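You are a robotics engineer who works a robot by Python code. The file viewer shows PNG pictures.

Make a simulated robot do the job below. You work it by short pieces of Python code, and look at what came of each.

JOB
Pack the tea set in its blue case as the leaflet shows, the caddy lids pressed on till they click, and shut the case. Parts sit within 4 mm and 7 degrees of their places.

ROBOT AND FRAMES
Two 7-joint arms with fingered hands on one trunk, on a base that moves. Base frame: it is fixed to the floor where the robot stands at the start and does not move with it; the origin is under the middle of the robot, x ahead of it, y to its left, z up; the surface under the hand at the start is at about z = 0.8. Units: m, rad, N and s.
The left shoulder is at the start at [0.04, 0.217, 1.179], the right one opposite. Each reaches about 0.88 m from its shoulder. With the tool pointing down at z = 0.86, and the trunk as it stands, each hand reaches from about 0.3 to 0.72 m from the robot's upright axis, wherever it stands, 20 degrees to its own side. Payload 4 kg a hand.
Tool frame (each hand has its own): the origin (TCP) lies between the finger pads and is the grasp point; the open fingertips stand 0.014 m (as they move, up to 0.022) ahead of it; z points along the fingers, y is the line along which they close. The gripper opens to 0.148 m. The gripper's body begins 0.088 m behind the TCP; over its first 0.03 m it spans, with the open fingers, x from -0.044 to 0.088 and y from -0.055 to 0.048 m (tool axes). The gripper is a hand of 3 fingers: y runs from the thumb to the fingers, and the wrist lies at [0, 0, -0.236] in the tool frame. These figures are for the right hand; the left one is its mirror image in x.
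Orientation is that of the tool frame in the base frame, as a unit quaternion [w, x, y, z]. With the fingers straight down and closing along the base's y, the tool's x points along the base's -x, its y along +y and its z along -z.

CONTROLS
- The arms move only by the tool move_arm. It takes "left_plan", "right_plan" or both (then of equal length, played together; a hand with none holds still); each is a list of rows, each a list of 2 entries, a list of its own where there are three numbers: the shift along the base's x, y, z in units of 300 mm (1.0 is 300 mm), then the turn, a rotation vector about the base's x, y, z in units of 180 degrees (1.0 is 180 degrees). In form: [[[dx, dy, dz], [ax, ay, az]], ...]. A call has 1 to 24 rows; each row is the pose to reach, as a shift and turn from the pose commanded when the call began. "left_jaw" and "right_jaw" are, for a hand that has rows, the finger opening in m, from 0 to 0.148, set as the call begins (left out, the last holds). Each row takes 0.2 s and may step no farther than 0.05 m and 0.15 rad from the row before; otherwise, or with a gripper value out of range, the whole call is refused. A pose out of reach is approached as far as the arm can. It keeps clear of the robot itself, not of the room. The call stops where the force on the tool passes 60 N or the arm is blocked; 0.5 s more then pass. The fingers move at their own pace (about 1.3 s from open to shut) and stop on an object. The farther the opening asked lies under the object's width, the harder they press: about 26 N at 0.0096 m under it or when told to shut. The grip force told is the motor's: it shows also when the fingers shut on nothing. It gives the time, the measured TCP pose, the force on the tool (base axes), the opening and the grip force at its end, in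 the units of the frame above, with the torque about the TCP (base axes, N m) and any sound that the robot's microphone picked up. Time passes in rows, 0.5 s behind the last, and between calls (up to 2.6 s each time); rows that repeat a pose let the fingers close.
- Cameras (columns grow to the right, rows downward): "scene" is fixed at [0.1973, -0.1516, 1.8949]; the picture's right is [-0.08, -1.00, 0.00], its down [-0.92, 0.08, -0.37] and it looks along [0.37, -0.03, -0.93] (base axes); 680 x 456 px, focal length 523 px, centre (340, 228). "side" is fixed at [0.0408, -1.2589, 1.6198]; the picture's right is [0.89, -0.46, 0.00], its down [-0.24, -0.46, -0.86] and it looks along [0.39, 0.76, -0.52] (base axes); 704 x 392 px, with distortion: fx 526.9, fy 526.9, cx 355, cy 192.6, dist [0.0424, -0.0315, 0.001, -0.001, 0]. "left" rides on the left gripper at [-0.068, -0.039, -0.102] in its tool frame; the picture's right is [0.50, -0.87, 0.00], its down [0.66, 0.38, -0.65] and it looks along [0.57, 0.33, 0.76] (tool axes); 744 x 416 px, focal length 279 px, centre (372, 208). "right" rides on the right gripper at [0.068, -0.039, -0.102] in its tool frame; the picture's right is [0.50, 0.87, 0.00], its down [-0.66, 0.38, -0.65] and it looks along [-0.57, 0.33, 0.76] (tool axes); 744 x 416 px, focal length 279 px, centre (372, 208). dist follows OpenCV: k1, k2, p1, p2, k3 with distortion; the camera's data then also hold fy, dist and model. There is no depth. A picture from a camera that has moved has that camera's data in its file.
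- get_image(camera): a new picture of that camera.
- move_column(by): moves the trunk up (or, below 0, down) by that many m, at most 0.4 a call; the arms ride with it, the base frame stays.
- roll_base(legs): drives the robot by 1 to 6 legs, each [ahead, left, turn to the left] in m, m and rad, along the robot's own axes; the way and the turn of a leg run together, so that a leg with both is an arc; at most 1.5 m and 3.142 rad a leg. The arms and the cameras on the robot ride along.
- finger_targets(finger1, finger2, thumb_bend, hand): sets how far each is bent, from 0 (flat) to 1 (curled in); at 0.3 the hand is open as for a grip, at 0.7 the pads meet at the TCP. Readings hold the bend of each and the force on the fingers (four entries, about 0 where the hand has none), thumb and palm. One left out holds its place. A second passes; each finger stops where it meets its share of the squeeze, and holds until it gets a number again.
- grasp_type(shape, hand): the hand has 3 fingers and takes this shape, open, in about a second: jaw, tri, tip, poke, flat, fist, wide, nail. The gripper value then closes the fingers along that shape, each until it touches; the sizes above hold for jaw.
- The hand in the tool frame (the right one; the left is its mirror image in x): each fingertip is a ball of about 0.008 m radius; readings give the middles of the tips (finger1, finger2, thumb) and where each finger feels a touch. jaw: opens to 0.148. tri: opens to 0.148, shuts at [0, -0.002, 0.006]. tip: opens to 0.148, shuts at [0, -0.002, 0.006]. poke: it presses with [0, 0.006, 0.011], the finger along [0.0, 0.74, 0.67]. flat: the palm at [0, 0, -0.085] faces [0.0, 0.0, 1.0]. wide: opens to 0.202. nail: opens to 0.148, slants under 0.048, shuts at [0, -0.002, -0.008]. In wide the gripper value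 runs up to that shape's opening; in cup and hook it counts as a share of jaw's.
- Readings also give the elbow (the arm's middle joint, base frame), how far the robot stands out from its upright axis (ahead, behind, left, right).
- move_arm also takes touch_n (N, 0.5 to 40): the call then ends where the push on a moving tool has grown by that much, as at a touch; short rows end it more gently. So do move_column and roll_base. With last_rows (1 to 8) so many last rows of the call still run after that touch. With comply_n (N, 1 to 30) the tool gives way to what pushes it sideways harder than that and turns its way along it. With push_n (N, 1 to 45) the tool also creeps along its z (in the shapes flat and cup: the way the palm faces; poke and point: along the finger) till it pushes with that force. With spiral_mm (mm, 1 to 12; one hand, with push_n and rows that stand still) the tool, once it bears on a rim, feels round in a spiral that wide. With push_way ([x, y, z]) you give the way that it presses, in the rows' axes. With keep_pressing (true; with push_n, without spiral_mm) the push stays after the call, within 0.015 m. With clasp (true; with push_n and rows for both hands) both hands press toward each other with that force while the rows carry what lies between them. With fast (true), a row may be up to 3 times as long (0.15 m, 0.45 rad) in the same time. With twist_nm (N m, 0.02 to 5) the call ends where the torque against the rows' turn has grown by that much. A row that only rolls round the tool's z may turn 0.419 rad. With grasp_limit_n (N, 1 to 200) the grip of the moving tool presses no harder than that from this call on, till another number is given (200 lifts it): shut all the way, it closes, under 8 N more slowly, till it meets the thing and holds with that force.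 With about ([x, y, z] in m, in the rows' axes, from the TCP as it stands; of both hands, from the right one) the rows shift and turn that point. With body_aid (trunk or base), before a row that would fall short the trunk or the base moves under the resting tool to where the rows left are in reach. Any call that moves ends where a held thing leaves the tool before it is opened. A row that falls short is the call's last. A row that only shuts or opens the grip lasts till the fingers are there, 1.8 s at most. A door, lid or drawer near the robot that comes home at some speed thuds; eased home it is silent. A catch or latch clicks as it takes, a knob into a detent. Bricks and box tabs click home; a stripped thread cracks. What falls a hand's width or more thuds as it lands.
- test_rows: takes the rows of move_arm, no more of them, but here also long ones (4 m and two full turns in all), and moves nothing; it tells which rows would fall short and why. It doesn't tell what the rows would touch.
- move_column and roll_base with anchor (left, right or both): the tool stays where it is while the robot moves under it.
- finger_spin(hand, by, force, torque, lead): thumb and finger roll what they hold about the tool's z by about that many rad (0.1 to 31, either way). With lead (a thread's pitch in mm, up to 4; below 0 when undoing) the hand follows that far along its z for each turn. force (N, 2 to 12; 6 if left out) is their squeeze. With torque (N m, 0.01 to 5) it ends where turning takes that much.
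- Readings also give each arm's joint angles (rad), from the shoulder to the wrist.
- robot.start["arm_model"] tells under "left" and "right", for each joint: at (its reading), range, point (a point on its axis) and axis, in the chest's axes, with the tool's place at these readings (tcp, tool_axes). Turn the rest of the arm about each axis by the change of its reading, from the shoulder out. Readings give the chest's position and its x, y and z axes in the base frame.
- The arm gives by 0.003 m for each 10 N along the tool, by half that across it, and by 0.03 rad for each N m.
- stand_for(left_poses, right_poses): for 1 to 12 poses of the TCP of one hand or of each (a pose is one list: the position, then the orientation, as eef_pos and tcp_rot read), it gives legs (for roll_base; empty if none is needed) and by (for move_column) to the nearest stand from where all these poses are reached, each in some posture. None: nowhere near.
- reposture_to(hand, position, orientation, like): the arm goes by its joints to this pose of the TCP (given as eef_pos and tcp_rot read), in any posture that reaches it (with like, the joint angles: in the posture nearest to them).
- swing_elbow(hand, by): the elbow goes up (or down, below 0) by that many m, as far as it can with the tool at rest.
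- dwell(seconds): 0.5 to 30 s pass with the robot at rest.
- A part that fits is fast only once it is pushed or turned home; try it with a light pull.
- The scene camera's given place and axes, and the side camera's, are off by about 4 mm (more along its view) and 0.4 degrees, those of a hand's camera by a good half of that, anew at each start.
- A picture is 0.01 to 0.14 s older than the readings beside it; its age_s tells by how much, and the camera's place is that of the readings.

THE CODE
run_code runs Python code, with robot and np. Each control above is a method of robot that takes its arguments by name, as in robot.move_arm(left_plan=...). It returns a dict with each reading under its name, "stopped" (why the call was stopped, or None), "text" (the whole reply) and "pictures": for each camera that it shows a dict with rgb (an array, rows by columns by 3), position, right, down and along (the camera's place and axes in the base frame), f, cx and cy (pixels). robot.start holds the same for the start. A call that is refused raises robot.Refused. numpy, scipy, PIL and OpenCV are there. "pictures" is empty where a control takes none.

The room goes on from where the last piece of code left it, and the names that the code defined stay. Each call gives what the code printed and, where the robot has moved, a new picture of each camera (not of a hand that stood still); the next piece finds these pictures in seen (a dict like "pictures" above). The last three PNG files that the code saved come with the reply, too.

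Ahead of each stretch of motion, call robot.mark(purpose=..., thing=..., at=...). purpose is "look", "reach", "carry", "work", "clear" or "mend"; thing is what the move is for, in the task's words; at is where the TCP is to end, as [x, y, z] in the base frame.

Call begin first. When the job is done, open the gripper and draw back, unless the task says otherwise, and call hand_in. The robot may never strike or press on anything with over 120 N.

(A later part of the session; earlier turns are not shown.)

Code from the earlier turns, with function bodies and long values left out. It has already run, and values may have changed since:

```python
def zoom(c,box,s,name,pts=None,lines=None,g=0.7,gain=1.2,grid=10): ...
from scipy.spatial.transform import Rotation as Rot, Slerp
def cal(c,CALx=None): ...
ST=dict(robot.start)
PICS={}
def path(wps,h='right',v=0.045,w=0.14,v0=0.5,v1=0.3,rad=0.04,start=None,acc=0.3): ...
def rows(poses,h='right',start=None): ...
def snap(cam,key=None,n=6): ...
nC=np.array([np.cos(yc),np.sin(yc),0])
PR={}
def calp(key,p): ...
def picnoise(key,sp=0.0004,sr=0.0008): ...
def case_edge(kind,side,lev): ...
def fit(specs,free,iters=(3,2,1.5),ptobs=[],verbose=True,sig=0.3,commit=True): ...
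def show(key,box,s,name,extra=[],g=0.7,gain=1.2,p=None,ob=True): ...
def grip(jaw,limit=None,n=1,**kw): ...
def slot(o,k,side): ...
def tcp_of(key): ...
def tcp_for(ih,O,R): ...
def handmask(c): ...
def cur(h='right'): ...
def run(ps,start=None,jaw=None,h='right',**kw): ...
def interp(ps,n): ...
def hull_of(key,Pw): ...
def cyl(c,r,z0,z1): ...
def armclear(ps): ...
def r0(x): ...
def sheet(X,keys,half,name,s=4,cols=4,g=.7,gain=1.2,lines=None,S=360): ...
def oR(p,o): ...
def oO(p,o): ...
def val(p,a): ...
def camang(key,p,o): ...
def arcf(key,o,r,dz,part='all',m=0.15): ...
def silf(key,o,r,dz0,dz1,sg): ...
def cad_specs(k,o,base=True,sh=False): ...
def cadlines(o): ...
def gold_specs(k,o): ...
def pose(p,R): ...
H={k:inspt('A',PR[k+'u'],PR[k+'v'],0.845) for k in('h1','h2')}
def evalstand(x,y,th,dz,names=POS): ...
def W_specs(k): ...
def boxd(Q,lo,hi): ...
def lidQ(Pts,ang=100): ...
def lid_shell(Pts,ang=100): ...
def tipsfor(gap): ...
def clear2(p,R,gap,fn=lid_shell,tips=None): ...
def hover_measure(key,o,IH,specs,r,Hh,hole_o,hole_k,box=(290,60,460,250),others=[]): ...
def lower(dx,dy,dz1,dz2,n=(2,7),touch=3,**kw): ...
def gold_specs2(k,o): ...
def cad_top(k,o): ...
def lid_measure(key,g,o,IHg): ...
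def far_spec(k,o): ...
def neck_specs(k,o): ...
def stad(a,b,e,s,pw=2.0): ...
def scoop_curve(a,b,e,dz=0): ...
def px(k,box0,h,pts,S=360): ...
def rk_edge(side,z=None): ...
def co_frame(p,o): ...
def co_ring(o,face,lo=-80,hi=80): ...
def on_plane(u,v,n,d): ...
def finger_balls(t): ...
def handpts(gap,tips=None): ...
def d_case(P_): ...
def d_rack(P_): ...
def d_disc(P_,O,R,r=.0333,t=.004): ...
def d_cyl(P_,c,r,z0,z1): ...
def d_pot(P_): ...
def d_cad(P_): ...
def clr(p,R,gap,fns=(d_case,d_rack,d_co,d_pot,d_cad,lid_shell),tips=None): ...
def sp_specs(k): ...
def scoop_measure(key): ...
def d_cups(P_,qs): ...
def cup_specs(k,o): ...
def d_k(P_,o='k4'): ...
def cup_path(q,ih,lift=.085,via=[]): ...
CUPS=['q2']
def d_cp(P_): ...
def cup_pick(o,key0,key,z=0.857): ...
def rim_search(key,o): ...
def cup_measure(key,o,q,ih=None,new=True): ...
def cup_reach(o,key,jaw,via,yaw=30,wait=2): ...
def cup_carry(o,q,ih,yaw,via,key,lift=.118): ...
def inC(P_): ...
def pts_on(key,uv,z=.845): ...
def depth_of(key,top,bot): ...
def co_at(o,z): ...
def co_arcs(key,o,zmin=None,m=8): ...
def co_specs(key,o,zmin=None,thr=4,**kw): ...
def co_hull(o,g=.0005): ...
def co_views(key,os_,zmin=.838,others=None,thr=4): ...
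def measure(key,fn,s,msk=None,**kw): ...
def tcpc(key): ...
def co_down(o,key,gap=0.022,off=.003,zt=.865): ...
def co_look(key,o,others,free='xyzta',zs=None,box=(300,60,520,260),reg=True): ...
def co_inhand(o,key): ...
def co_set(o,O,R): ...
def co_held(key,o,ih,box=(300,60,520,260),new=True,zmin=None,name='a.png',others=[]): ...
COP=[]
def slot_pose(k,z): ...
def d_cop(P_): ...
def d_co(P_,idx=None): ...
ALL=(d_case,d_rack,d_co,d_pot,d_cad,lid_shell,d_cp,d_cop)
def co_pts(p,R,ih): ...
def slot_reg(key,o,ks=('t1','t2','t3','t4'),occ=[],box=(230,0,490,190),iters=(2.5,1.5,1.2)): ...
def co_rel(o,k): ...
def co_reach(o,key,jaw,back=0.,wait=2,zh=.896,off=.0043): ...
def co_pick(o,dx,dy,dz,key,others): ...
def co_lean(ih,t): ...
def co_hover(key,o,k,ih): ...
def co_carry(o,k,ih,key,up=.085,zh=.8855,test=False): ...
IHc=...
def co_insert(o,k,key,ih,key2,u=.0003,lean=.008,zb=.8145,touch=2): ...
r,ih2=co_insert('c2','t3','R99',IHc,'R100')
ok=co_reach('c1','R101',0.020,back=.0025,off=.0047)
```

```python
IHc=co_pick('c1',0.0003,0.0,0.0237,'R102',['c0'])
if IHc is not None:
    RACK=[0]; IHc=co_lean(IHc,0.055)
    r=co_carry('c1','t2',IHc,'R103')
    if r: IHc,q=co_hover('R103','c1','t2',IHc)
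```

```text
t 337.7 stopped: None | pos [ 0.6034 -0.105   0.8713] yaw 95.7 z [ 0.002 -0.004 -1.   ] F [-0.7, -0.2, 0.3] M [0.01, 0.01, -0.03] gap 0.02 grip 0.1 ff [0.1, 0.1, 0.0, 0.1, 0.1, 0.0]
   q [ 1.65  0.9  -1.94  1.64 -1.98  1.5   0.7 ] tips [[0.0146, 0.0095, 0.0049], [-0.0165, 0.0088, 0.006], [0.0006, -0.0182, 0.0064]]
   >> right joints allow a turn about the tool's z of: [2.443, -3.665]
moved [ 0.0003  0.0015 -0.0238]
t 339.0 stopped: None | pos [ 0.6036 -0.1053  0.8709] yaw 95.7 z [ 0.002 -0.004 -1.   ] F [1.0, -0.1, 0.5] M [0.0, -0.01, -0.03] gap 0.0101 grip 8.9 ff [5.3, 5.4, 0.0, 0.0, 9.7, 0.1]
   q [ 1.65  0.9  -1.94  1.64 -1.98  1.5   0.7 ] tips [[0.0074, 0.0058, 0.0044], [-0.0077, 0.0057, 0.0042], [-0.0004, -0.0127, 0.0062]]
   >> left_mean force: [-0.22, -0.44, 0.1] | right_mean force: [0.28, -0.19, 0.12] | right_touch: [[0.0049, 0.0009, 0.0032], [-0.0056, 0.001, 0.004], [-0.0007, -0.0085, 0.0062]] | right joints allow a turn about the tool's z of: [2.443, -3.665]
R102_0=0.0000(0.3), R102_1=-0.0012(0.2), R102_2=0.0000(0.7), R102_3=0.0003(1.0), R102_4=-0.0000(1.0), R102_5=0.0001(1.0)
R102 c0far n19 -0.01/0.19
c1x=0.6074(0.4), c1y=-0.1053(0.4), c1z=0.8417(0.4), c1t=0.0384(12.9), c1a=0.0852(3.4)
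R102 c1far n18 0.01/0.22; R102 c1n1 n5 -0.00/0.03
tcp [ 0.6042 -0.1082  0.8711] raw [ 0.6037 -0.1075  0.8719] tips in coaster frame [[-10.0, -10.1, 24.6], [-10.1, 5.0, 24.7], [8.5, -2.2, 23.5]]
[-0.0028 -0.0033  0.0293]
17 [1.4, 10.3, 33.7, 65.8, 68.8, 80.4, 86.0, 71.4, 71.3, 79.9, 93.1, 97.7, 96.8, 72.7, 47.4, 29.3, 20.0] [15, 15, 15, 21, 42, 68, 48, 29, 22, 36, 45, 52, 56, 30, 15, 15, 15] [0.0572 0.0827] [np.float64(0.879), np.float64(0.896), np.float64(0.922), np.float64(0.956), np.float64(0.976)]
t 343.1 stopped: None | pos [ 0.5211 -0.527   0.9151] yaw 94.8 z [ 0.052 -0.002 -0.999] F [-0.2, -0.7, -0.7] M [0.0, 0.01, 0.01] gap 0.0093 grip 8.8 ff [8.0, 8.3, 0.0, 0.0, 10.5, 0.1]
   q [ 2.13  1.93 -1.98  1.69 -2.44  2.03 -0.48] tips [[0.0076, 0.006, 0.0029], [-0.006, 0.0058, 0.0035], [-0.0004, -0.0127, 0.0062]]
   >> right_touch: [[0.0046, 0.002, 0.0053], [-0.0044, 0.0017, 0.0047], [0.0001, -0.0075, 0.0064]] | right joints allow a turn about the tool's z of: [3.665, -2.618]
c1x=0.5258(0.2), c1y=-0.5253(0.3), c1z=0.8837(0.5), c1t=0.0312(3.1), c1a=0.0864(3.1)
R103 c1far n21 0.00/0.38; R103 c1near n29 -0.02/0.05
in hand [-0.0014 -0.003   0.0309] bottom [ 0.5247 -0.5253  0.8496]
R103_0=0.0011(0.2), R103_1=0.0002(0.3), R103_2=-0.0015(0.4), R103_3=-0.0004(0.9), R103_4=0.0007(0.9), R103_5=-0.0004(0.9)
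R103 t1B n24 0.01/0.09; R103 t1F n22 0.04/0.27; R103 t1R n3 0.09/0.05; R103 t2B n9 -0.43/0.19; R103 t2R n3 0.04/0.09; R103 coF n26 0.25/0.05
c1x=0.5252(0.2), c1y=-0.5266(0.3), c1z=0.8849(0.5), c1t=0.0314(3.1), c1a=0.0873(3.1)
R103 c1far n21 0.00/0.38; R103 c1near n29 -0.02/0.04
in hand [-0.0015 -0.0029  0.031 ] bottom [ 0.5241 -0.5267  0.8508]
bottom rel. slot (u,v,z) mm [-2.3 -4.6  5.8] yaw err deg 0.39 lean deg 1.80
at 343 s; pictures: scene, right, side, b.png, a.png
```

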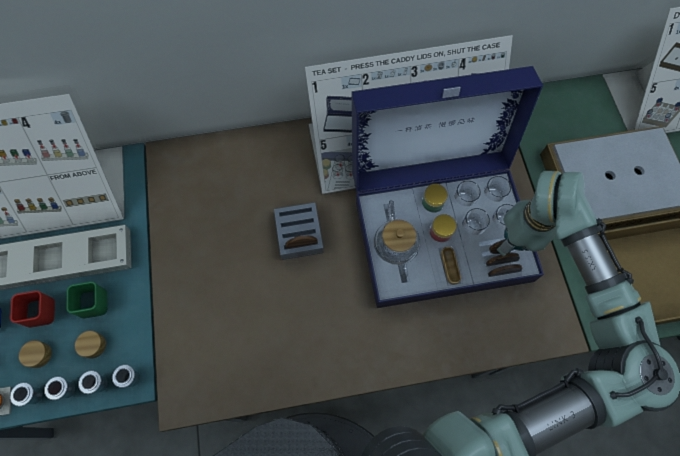

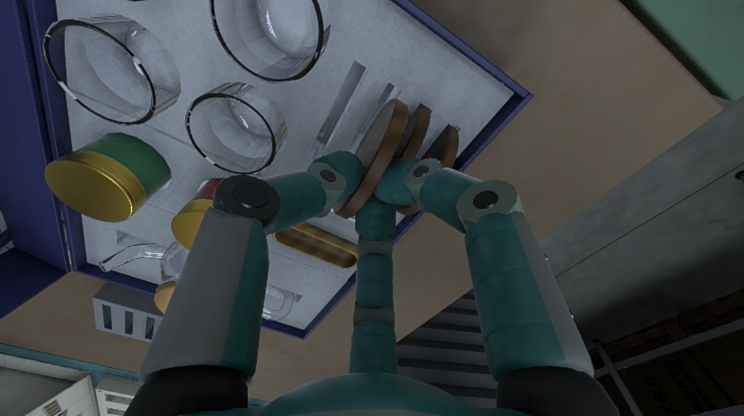

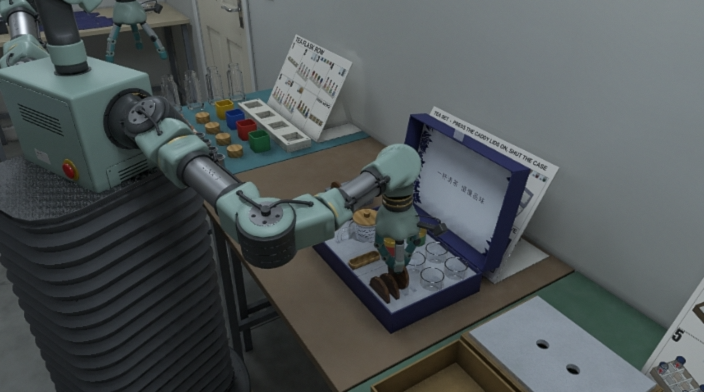

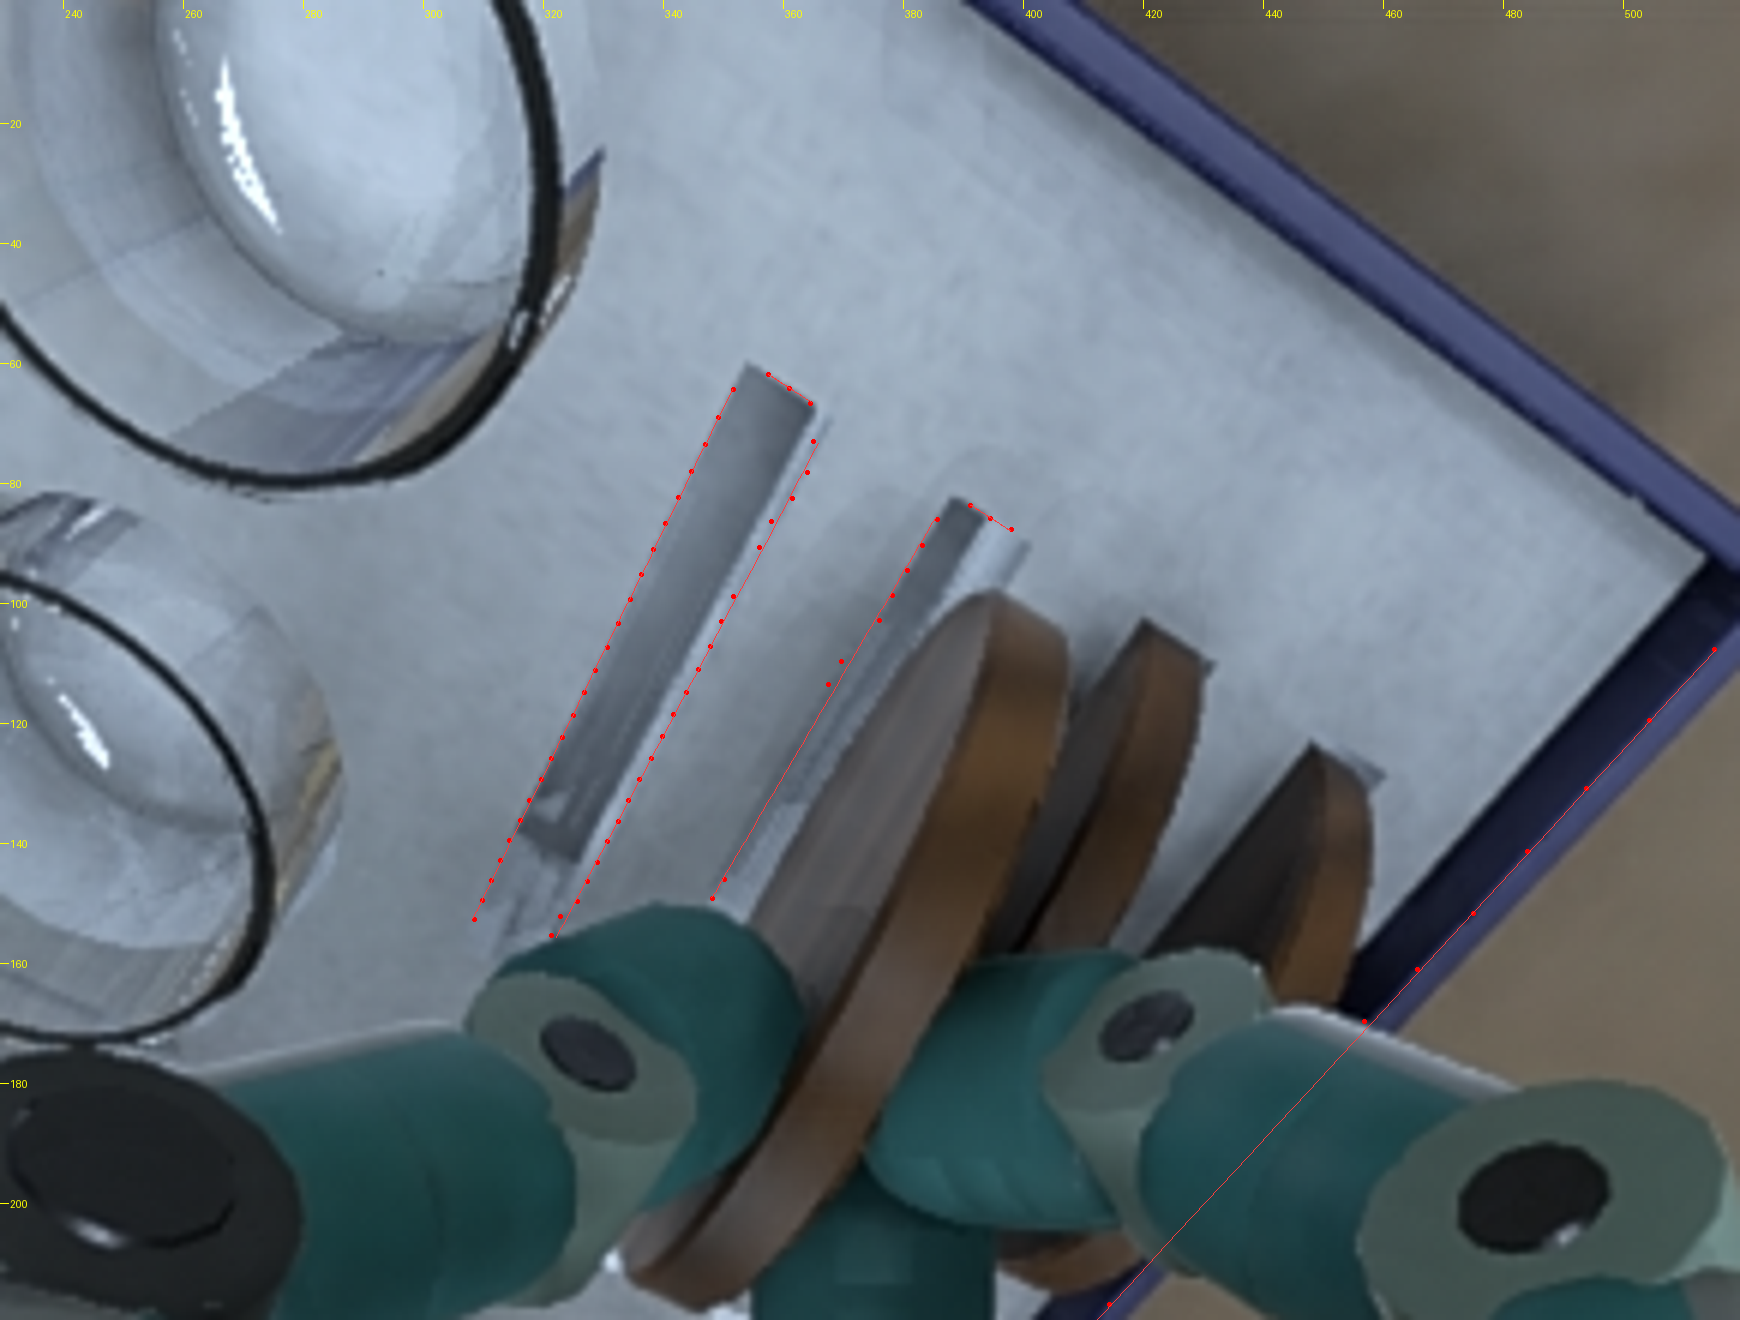

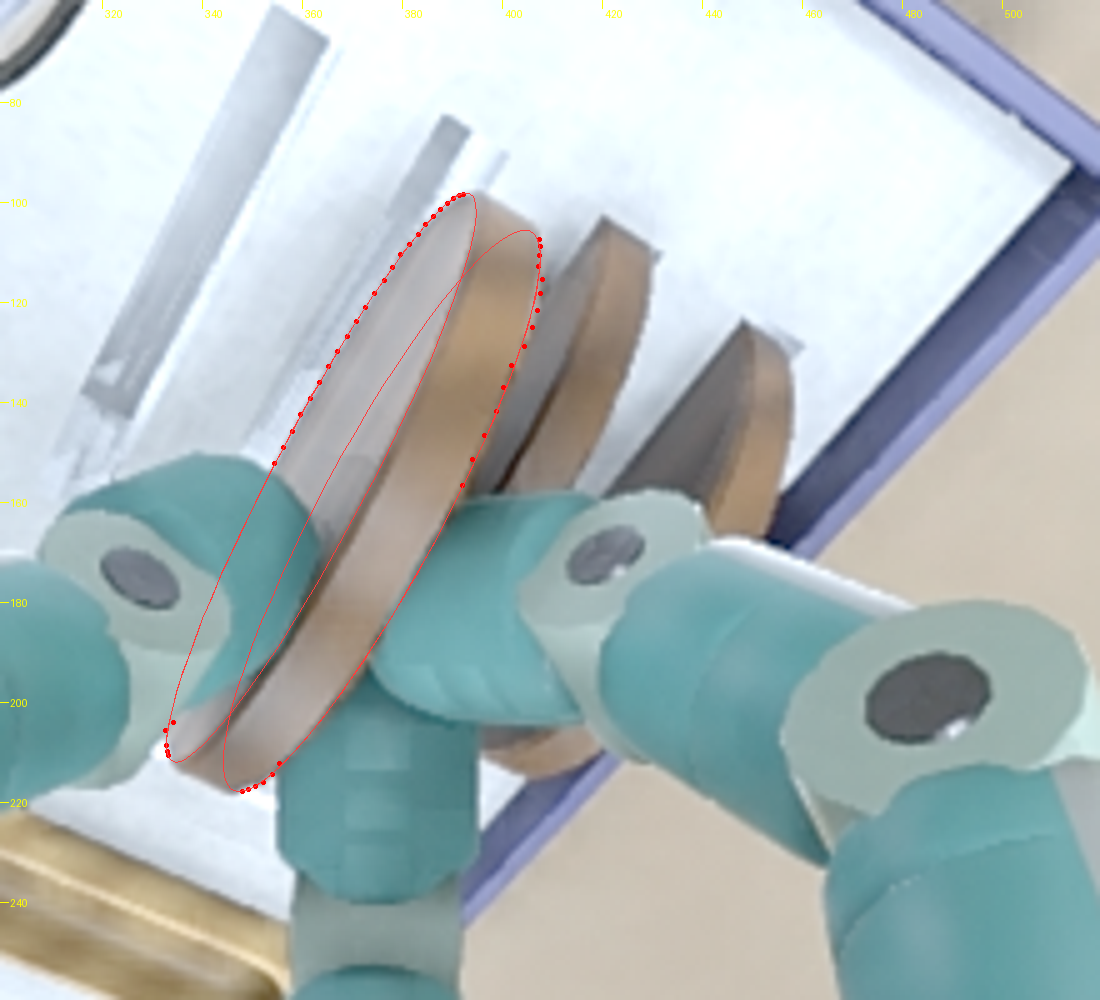

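```python
def slot_reg(key,o,ks=('t1','t2','t3','t4'),occ=[],box=(230,0,490,190),iters=(2.5,1.5,1.2)):
    for i in range(6): PR[key+'_%d'%i]=0.
    c=dict(PICS[key]); c.pop('mask',None); c['occ']=[hull_of(key,co_hull(q,.0015)) for q in [o]+occ]+[hull_of(key,cyl(H[q],.028,.845,.872)) for q in CUPS]; m=handmask(c)
    sp=[(key,k+sd,slot('C',k,sd),np.linspace(.04,.96,24) if sd in 'BF' else np.linspace(.25,.75,3),dict(thr=2.5,sig=.5,msk=m)) for k in ks for sd in 'BFLR']
    sp+=[(key,'coR',case_edge('o','R','top'),np.linspace(.03,.97,40),dict(thr=6,sig=.5,msk=m))]
    fit(sp,[key+'_%d'%i for i in range(6)],iters=iters,verbose=3); show(key,box,5,'b.png',g=1,gain=1.3,extra=[case_edge(kd,sd,'top')(PR,np.linspace(0,1,30)) for kd in 'oi' for sd in 'FR']+[slot('C',k,sd)(PR,np.linspace(0,1,2)) for k in('t3','t4') for sd in 'R'])
slot_reg('R103','c1',ks=['t1','t2'],occ=['c2','c3'],box=(280,0,560,220))
IHc=co_held('R103','c1',IHc,new=False,others=['c2','c3']); q=co_rel('c1','t2')
```

```text
R103_0=0.0011(0.2), R103_1=-0.0004(0.3), R103_2=-0.0006(0.4), R103_3=0.0001(1.0), R103_4=0.0006(1.0), R103_5=-0.0003(1.0)
R103 t1B n24 0.07/0.08; R103 t1F n22 0.18/0.27; R103 t1R n3 -0.19/0.05; R103 t2B n10 -0.18/0.07; R103 t2R n2 -0.12/0.10; R103 coR n5 0.17/0.09
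c1x=0.5252(0.2), c1y=-0.5265(0.3), c1z=0.8838(0.5), c1t=0.0312(3.1), c1a=0.0871(3.1)
R103 c1far n21 0.00/0.38; R103 c1near n29 -0.02/0.04
in hand [-0.0014 -0.0029  0.031 ] bottom [ 0.5241 -0.5266  0.8497]
bottom rel. slot (u,v,z) mm [-2.3 -4.5  4.7] yaw err deg 0.38 lean deg 1.79
at 343 s; pictures: b.png, a.png
```

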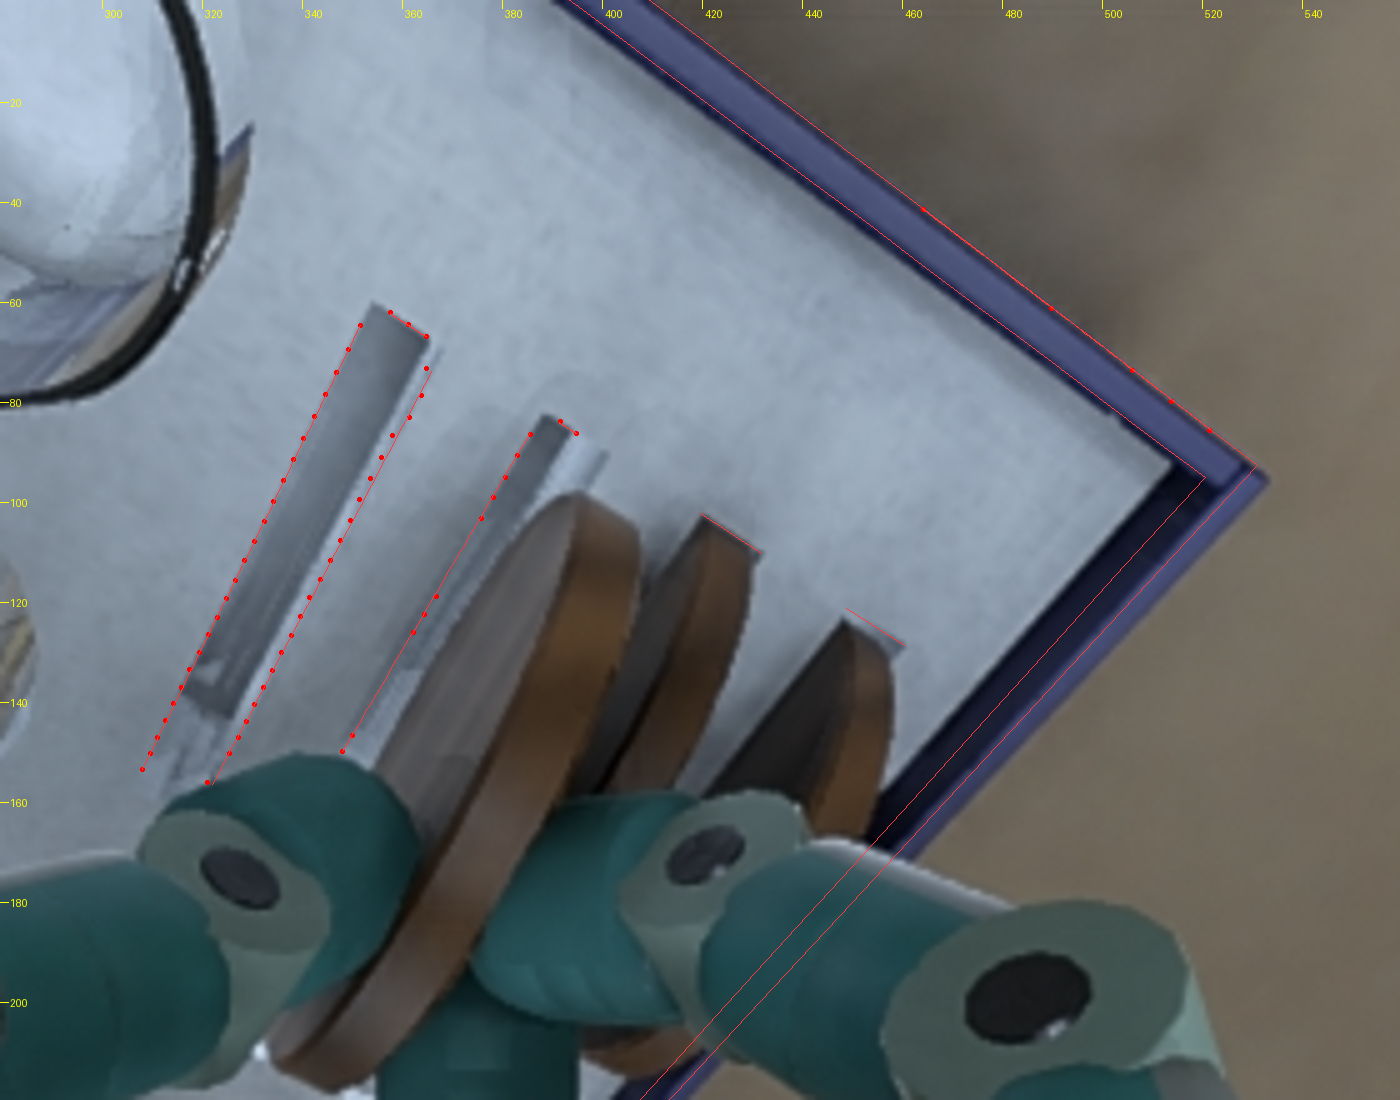

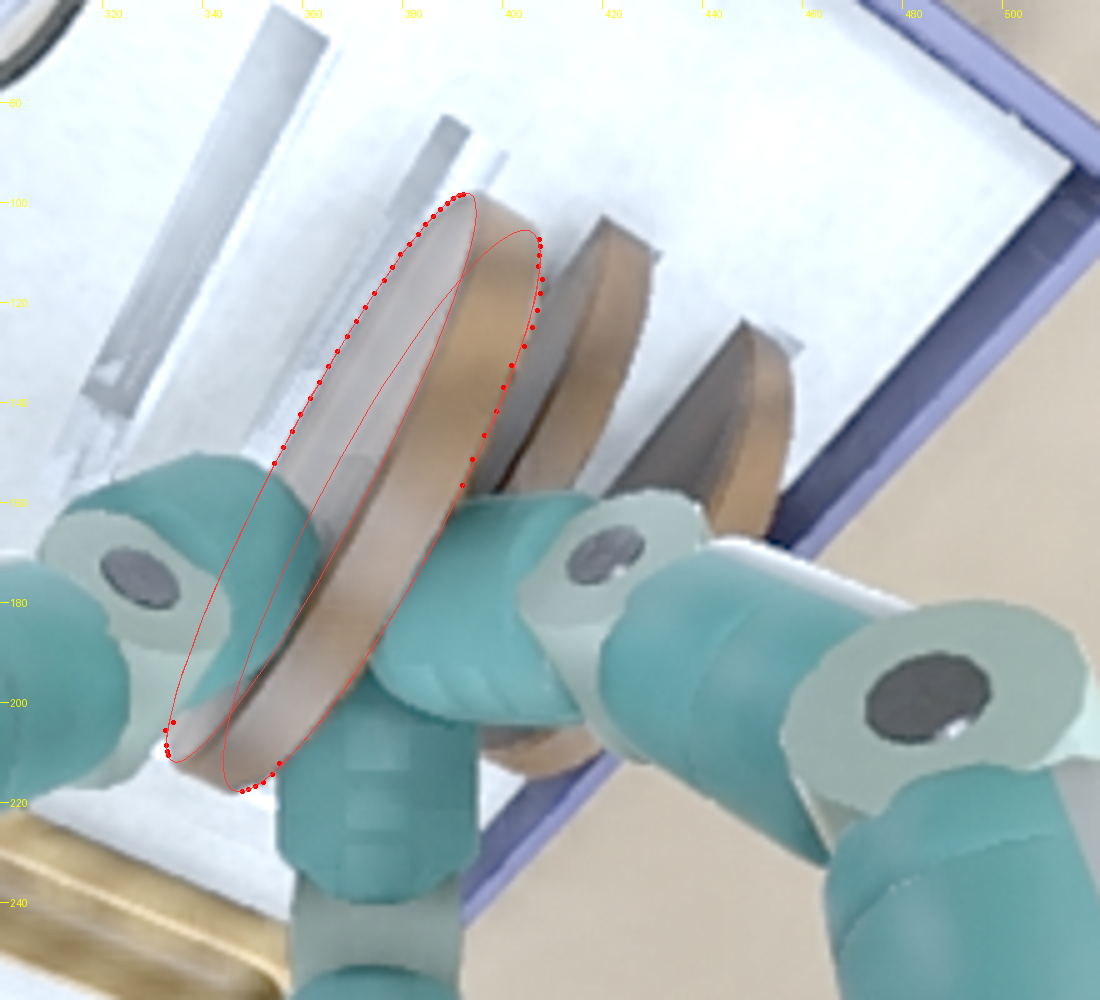

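```python
r,ih2=co_insert('c1','t2','R103',IHc,'R104',u=0.0)
```

```text
[array([ 0.0004,  0.0046, -0.0021]), array([ 0.0004,  0.0046, -0.0088]), array([ 0.0004,  0.0046, -0.0353])] [ 0.0019 -0.0231 -0.0066]
t 345.9 stopped: None | pos [ 0.5214 -0.5225  0.8803] yaw 94.4 z [ 0.078 -0.001 -0.997] F [-0.1, -0.5, -0.3] M [0.01, -0.03, -0.01] gap 0.0097 grip 9.0 ff [7.9, 8.6, 0.0, 0.0, 9.2, 0.1]
   q [ 2.18  1.96 -2.11  1.7  -2.41  1.88 -0.37] tips [[0.0076, 0.006, 0.0029], [-0.006, 0.0058, 0.0035], [-0.0004, -0.0127, 0.0062]]
   >> right_touch: [[0.004, 0.0028, 0.0041], [-0.0034, 0.003, 0.0034], [0.0003, -0.0081, 0.0055]] | right joints allow a turn about the tool's z of: [3.665, -2.793]
R104_0=0.0005(0.2), R104_1=0.0013(0.3), R104_2=-0.0007(0.4), R104_3=-0.0002(1.0), R104_4=0.0002(1.0), R104_5=-0.0001(1.0)
R104 t1B n16 -0.13/0.08; R104 t1F n16 0.52/0.26; R104 t1R n3 -0.24/0.01; R104 coR n6 0.08/0.10
c1x=0.5258(0.5), c1y=-0.5210(0.7), c1z=0.8494(0.7), c1t=0.0083(12.6), c1a=0.0744(3.6)
R104 c1far n19 0.01/0.05; R104 c1n1 n4 0.01/0.07
in hand [-0.0016 -0.0018  0.0316] bottom [ 0.5255 -0.521   0.8152]
bottom rel. slot (u,v,z) mm [ -0.5   0.9 -29.8] yaw err deg -0.35 lean deg 0.48
at 346 s; pictures: scene, right, side, b.png, a.png
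```

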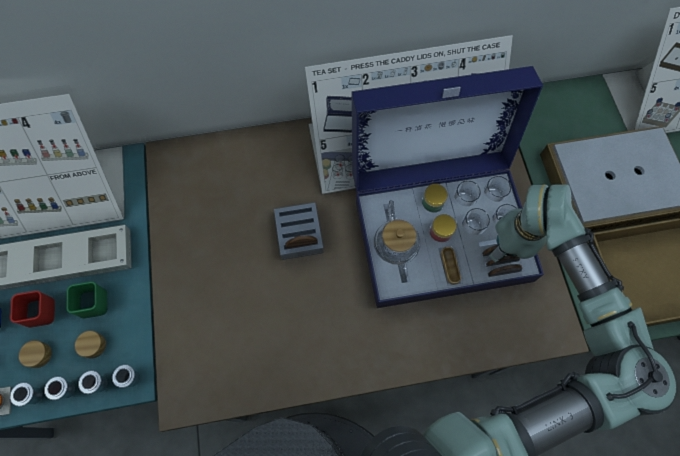

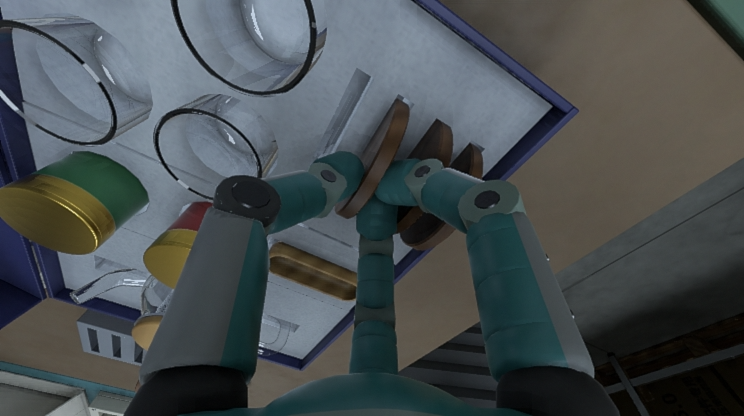

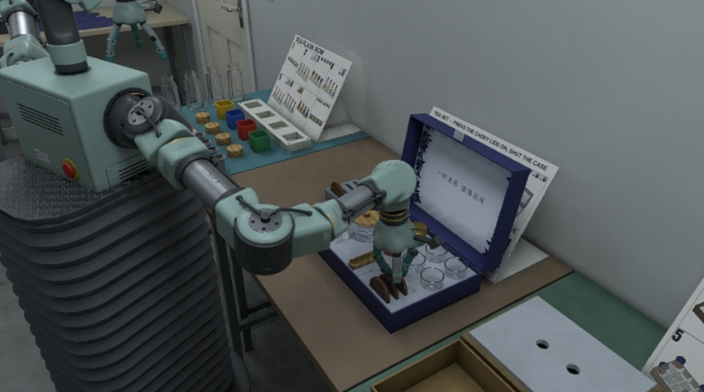

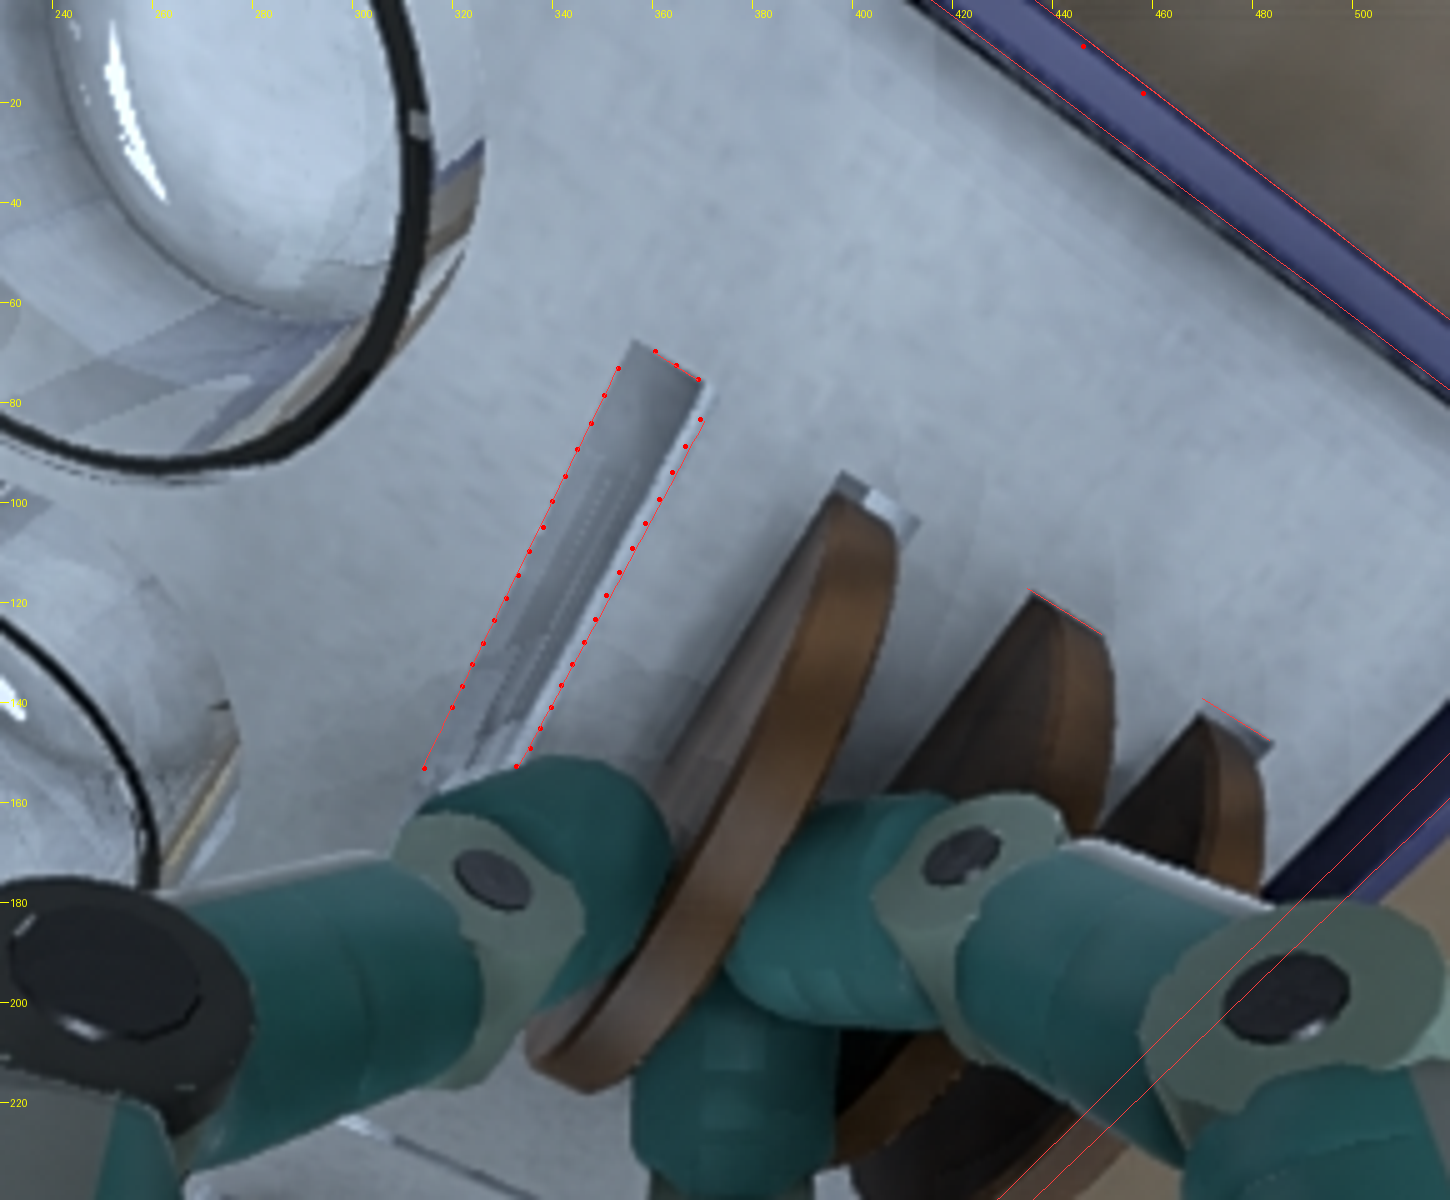

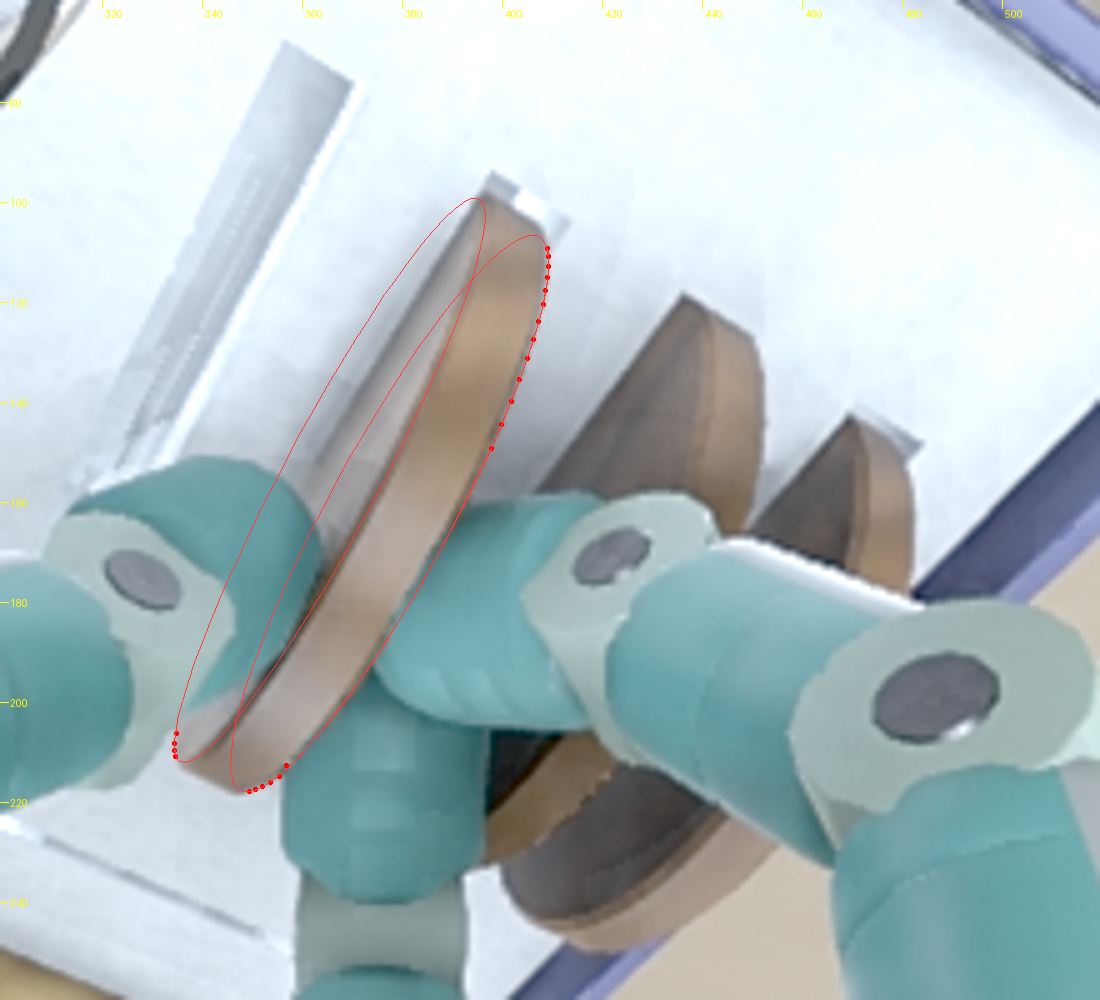

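```python
COP.append(('c1','t2'))
ok=co_reach('c0','R105',0.020,back=.001,off=.0045)
co_set('c1',*slot_pose('t2',.8472))
if ok:
    pt,Rt=co_look('R105','c0',[],reg=False)
    s=snap('side','D105',6); zoom(s,(340,230,480,330),8,'b.png')
```

```text
17 [-3.7, -3.1, 1.0, 20.6, 45.8, 58.7, 50.4, 53.3, 38.3, 35.3, 46.9, 62.2, 75.9, 61.2, 37.1, 17.0, 8.4] [0.0672 0.1061]
t 351.2 stopped: None | pos [ 0.5768 -0.1081  0.8967] yaw 95.3 z [ 0.005  0.006 -1.   ] F [0.2, -0.2, 0.5] M [0.03, 0.02, 0.0] gap 0.0196 grip 0.0 ff [0.1, 0.0, 0.0, 0.0, 0.0, 0.0]
   q [ 1.74  0.94 -1.99  1.78 -1.97  1.5   0.79] tips [[0.0149, 0.0082, 0.0062], [-0.0146, 0.009, 0.0044], [0.0, -0.0184, 0.0051]]
   >> right joints allow a turn about the tool's z of: [2.269, -3.84]
c0x=0.5826(0.5), c0y=-0.1075(0.5), c0z=0.8417(0.5), c0t=-0.0114(12.8), c0a=0.0886(7.7)
R105 c0far n34 0.01/0.10
tcp [ 0.5756 -0.1074  0.8956] raw [ 0.5756 -0.1074  0.8956] tips in coaster frame [[-14.6, -14.3, 47.7], [-15.5, 15.2, 49.6], [12.0, 0.7, 48.7]]
at 351 s; pictures: scene, right, side, a.png, b.png
```

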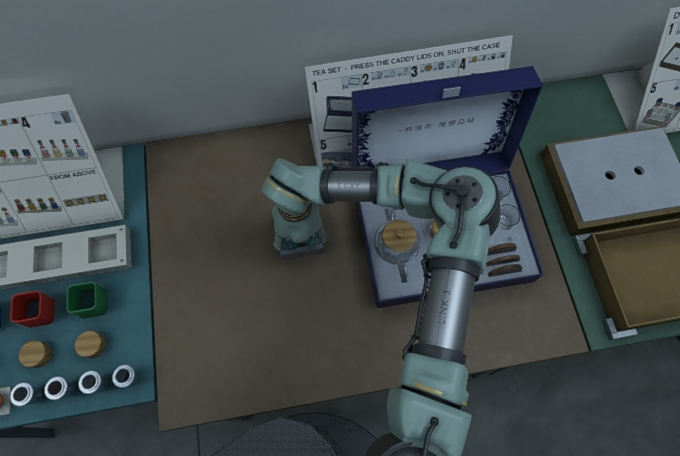

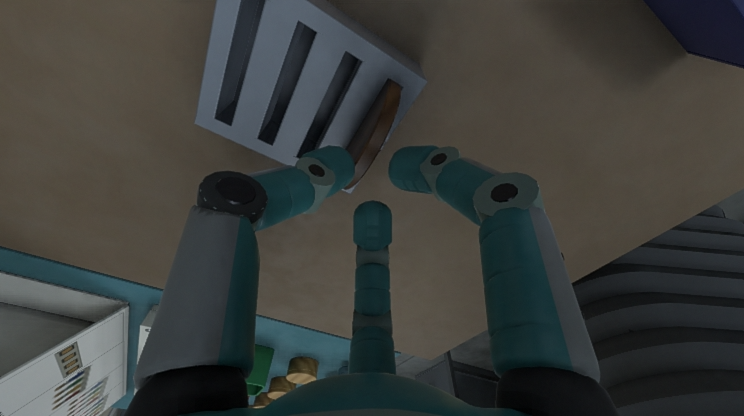

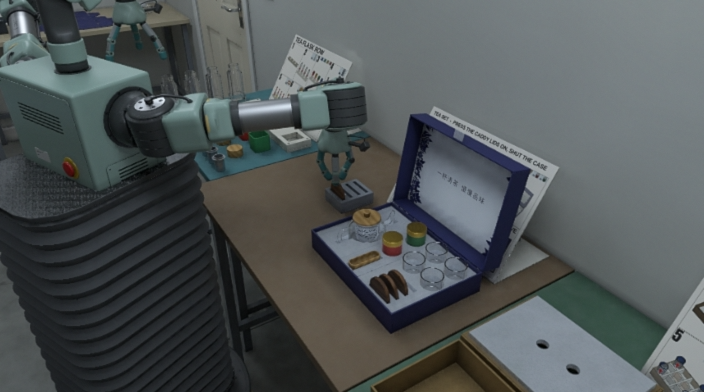

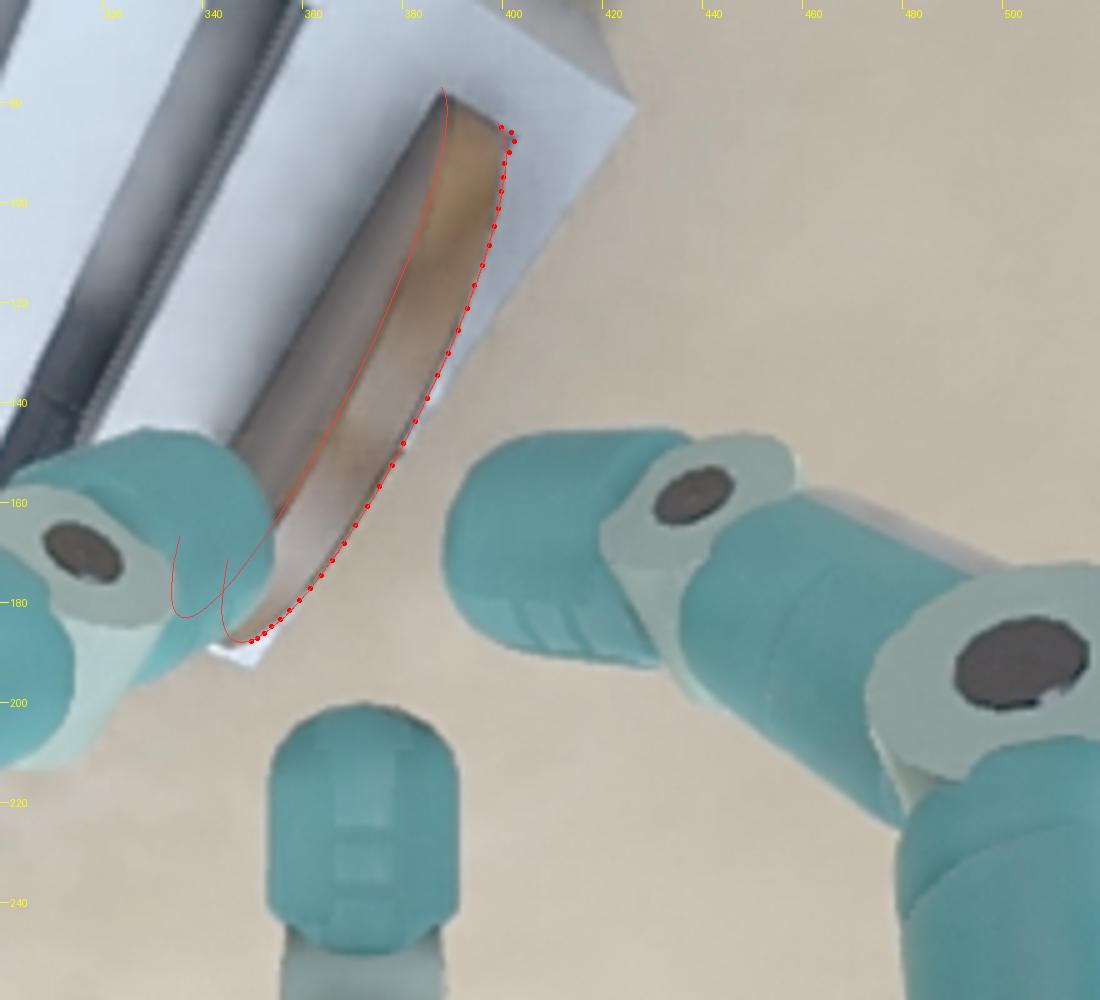

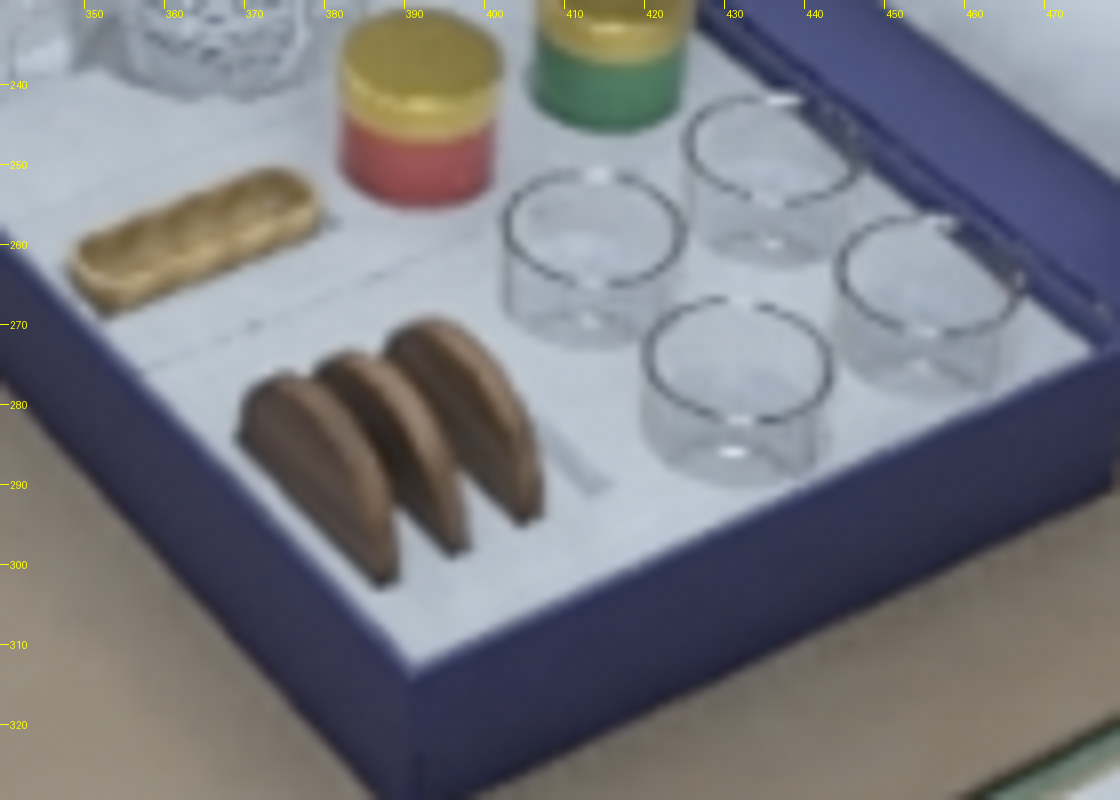

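```python
def co_pick(o,dx,dy,dz,key,others,jaw=None):
    r=lower(dx,dy,0.003,dz,(1,6),touch=3,jaw=jaw)
    if r['stopped'] or max(ST['right_finger forces'])>1.5: return None
    r=grip(0.0,limit=9,n=2)
    pt,Rt=co_look(key,o,others); ff=ST['right_finger forces']
    if ff[4]<4 or max(ff[:2])<4 or not .006<ST['right_finger_gap']<.012: return None
    ih=co_inhand(o,key); print(ih[0]); return ih
IHc=co_pick('c0',0.0015,-0.0003,0.0252,'R106',[],jaw=0.026)
if IHc is not None:
    RACK=[]; IHc=co_lean(IHc,0.07)
    r=co_carry('c0','t1',IHc,'R107')
    if r: IHc,q=co_hover('R107','c0','t1',IHc)
```

```text
t 353.0 stopped: None | pos [ 0.5784 -0.1083  0.8706] yaw 95.3 z [ 0.004  0.004 -1.   ] F [-0.7, 0.3, -0.1] M [0.0, 0.05, 0.03] gap 0.0262 grip 0.0 ff [0.0, 0.0, 0.0, 0.0, 0.0, 0.1]
   q [ 1.68  0.93 -1.99  1.75 -1.99  1.46  0.8 ] tips [[0.018, 0.0108, 0.006], [-0.0187, 0.0103, 0.0055], [0.0002, -0.0212, 0.0051]]
   >> right joints allow a turn about the tool's z of: [2.269, -3.84]
moved [ 0.0016 -0.0002 -0.0261]
t 354.5 stopped: None | pos [ 0.5787 -0.1083  0.8704] yaw 95.3 z [ 0.004  0.004 -1.   ] F [0.7, -0.2, 0.1] M [0.0, -0.04, 0.02] gap 0.0074 grip 8.7 ff [7.2, 6.3, 0.1, 0.0, 10.1, 0.0]
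   q [ 1.68  0.93 -1.99  1.75 -1.99  1.45  0.8 ] tips [[0.0059, 0.006, 0.0044], [-0.0067, 0.0065, 0.0043], [-0.0002, -0.0129, 0.0062]]
   >> left_mean force: [0.11, -0.15, -0.01] | right_mean force: [-0.08, -0.07, 0.21] | right_touch: [[0.005, 0.0023, 0.005], [-0.0043, 0.0024, 0.004], [-0.0002, -0.0074, 0.0055]] | right joints allow a turn about the tool's z of: [2.269, -3.84]
c0x=0.5825(0.4), c0y=-0.1061(0.4), c0z=0.8417(0.5), c0t=0.0174(13.0), c0a=0.0888(3.4)
R106 c0far n19 0.02/0.21; R106 c0n1 n5 0.01/0.03
tcp [ 0.5791 -0.1073  0.8707] raw [ 0.5791 -0.1073  0.8707] tips in coaster frame [[-9.8, -6.9, 24.4], [-10.4, 5.7, 24.5], [9.1, -0.7, 23.0]]
[-0.0008 -0.0033  0.029 ]
17 [28.8, 45.4, 70.4, 87.4, 91.8, 100.9, 87.2, 72.2, 71.5, 79.0, 92.9, 96.1, 95.4, 70.8, 46.6, 29.1, 20.1] [101, 102, 107, 116, 103, 76, 47, 29, 23, 36, 44, 49, 54, 29, 15, 15, 15] [0.0715 0.0986] [np.float64(0.879), np.float64(0.895), np.float64(0.92), np.float64(0.953), np.float64(0.975)]
t 359.3 stopped: None | pos [ 0.546  -0.5205  0.9153] yaw 94.9 z [ 0.068  0.006 -0.998] F [0.2, 0.1, 0.2] M [-0.01, 0.02, 0.01] gap 0.0074 grip 9.3 ff [9.2, 8.2, 0.0, 0.1, 9.6, 0.0]
   q [ 2.24  1.89 -2.1   1.62 -2.43  1.99 -0.46] tips [[0.0062, 0.0064, 0.0041], [-0.0061, 0.0056, 0.0045], [-0.0002, -0.0129, 0.0062]]
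   >> right_touch: [[0.0031, 0.0033, 0.0052], [-0.0039, 0.003, 0.0055], [0.0001, -0.009, 0.0061]] | right joints allow a turn about the tool's z of: [3.665, -2.618]
c0x=0.5504(0.2), c0y=-0.5210(0.3), c0z=0.8870(0.5), c0t=0.0258(3.5), c0a=0.0874(3.0)
R107 c0far n21 0.07/0.36; R107 c0near n30 0.00/0.06
in hand [-0.0006 -0.0024  0.0284] bottom [ 0.5495 -0.5211  0.8528]
R107_0=0.0006(0.3), R107_1=0.0000(0.5), R107_2=-0.0000(0.6), R107_3=-0.0000(1.0), R107_4=0.0002(1.0), R107_5=-0.0000(1.0)
R107 t1B n11 0.08/0.03; R107 t1F n2 -0.20/0.04; R107 coR n12 -0.01/0.03
c0x=0.5499(0.2), c0y=-0.5213(0.3), c0z=0.8870(0.5), c0t=0.0262(3.5), c0a=0.0877(3.0)
R107 c0far n21 0.07/0.35; R107 c0near n30 -0.00/0.05
in hand [-0.0006 -0.0024  0.0284] bottom [ 0.549  -0.5214  0.8529]
bottom rel. slot (u,v,z) mm [-0.  -1.4  7.9] yaw err deg 0.41 lean deg 1.50
at 359 s; pictures: scene, right, side, b.png, a.png
```

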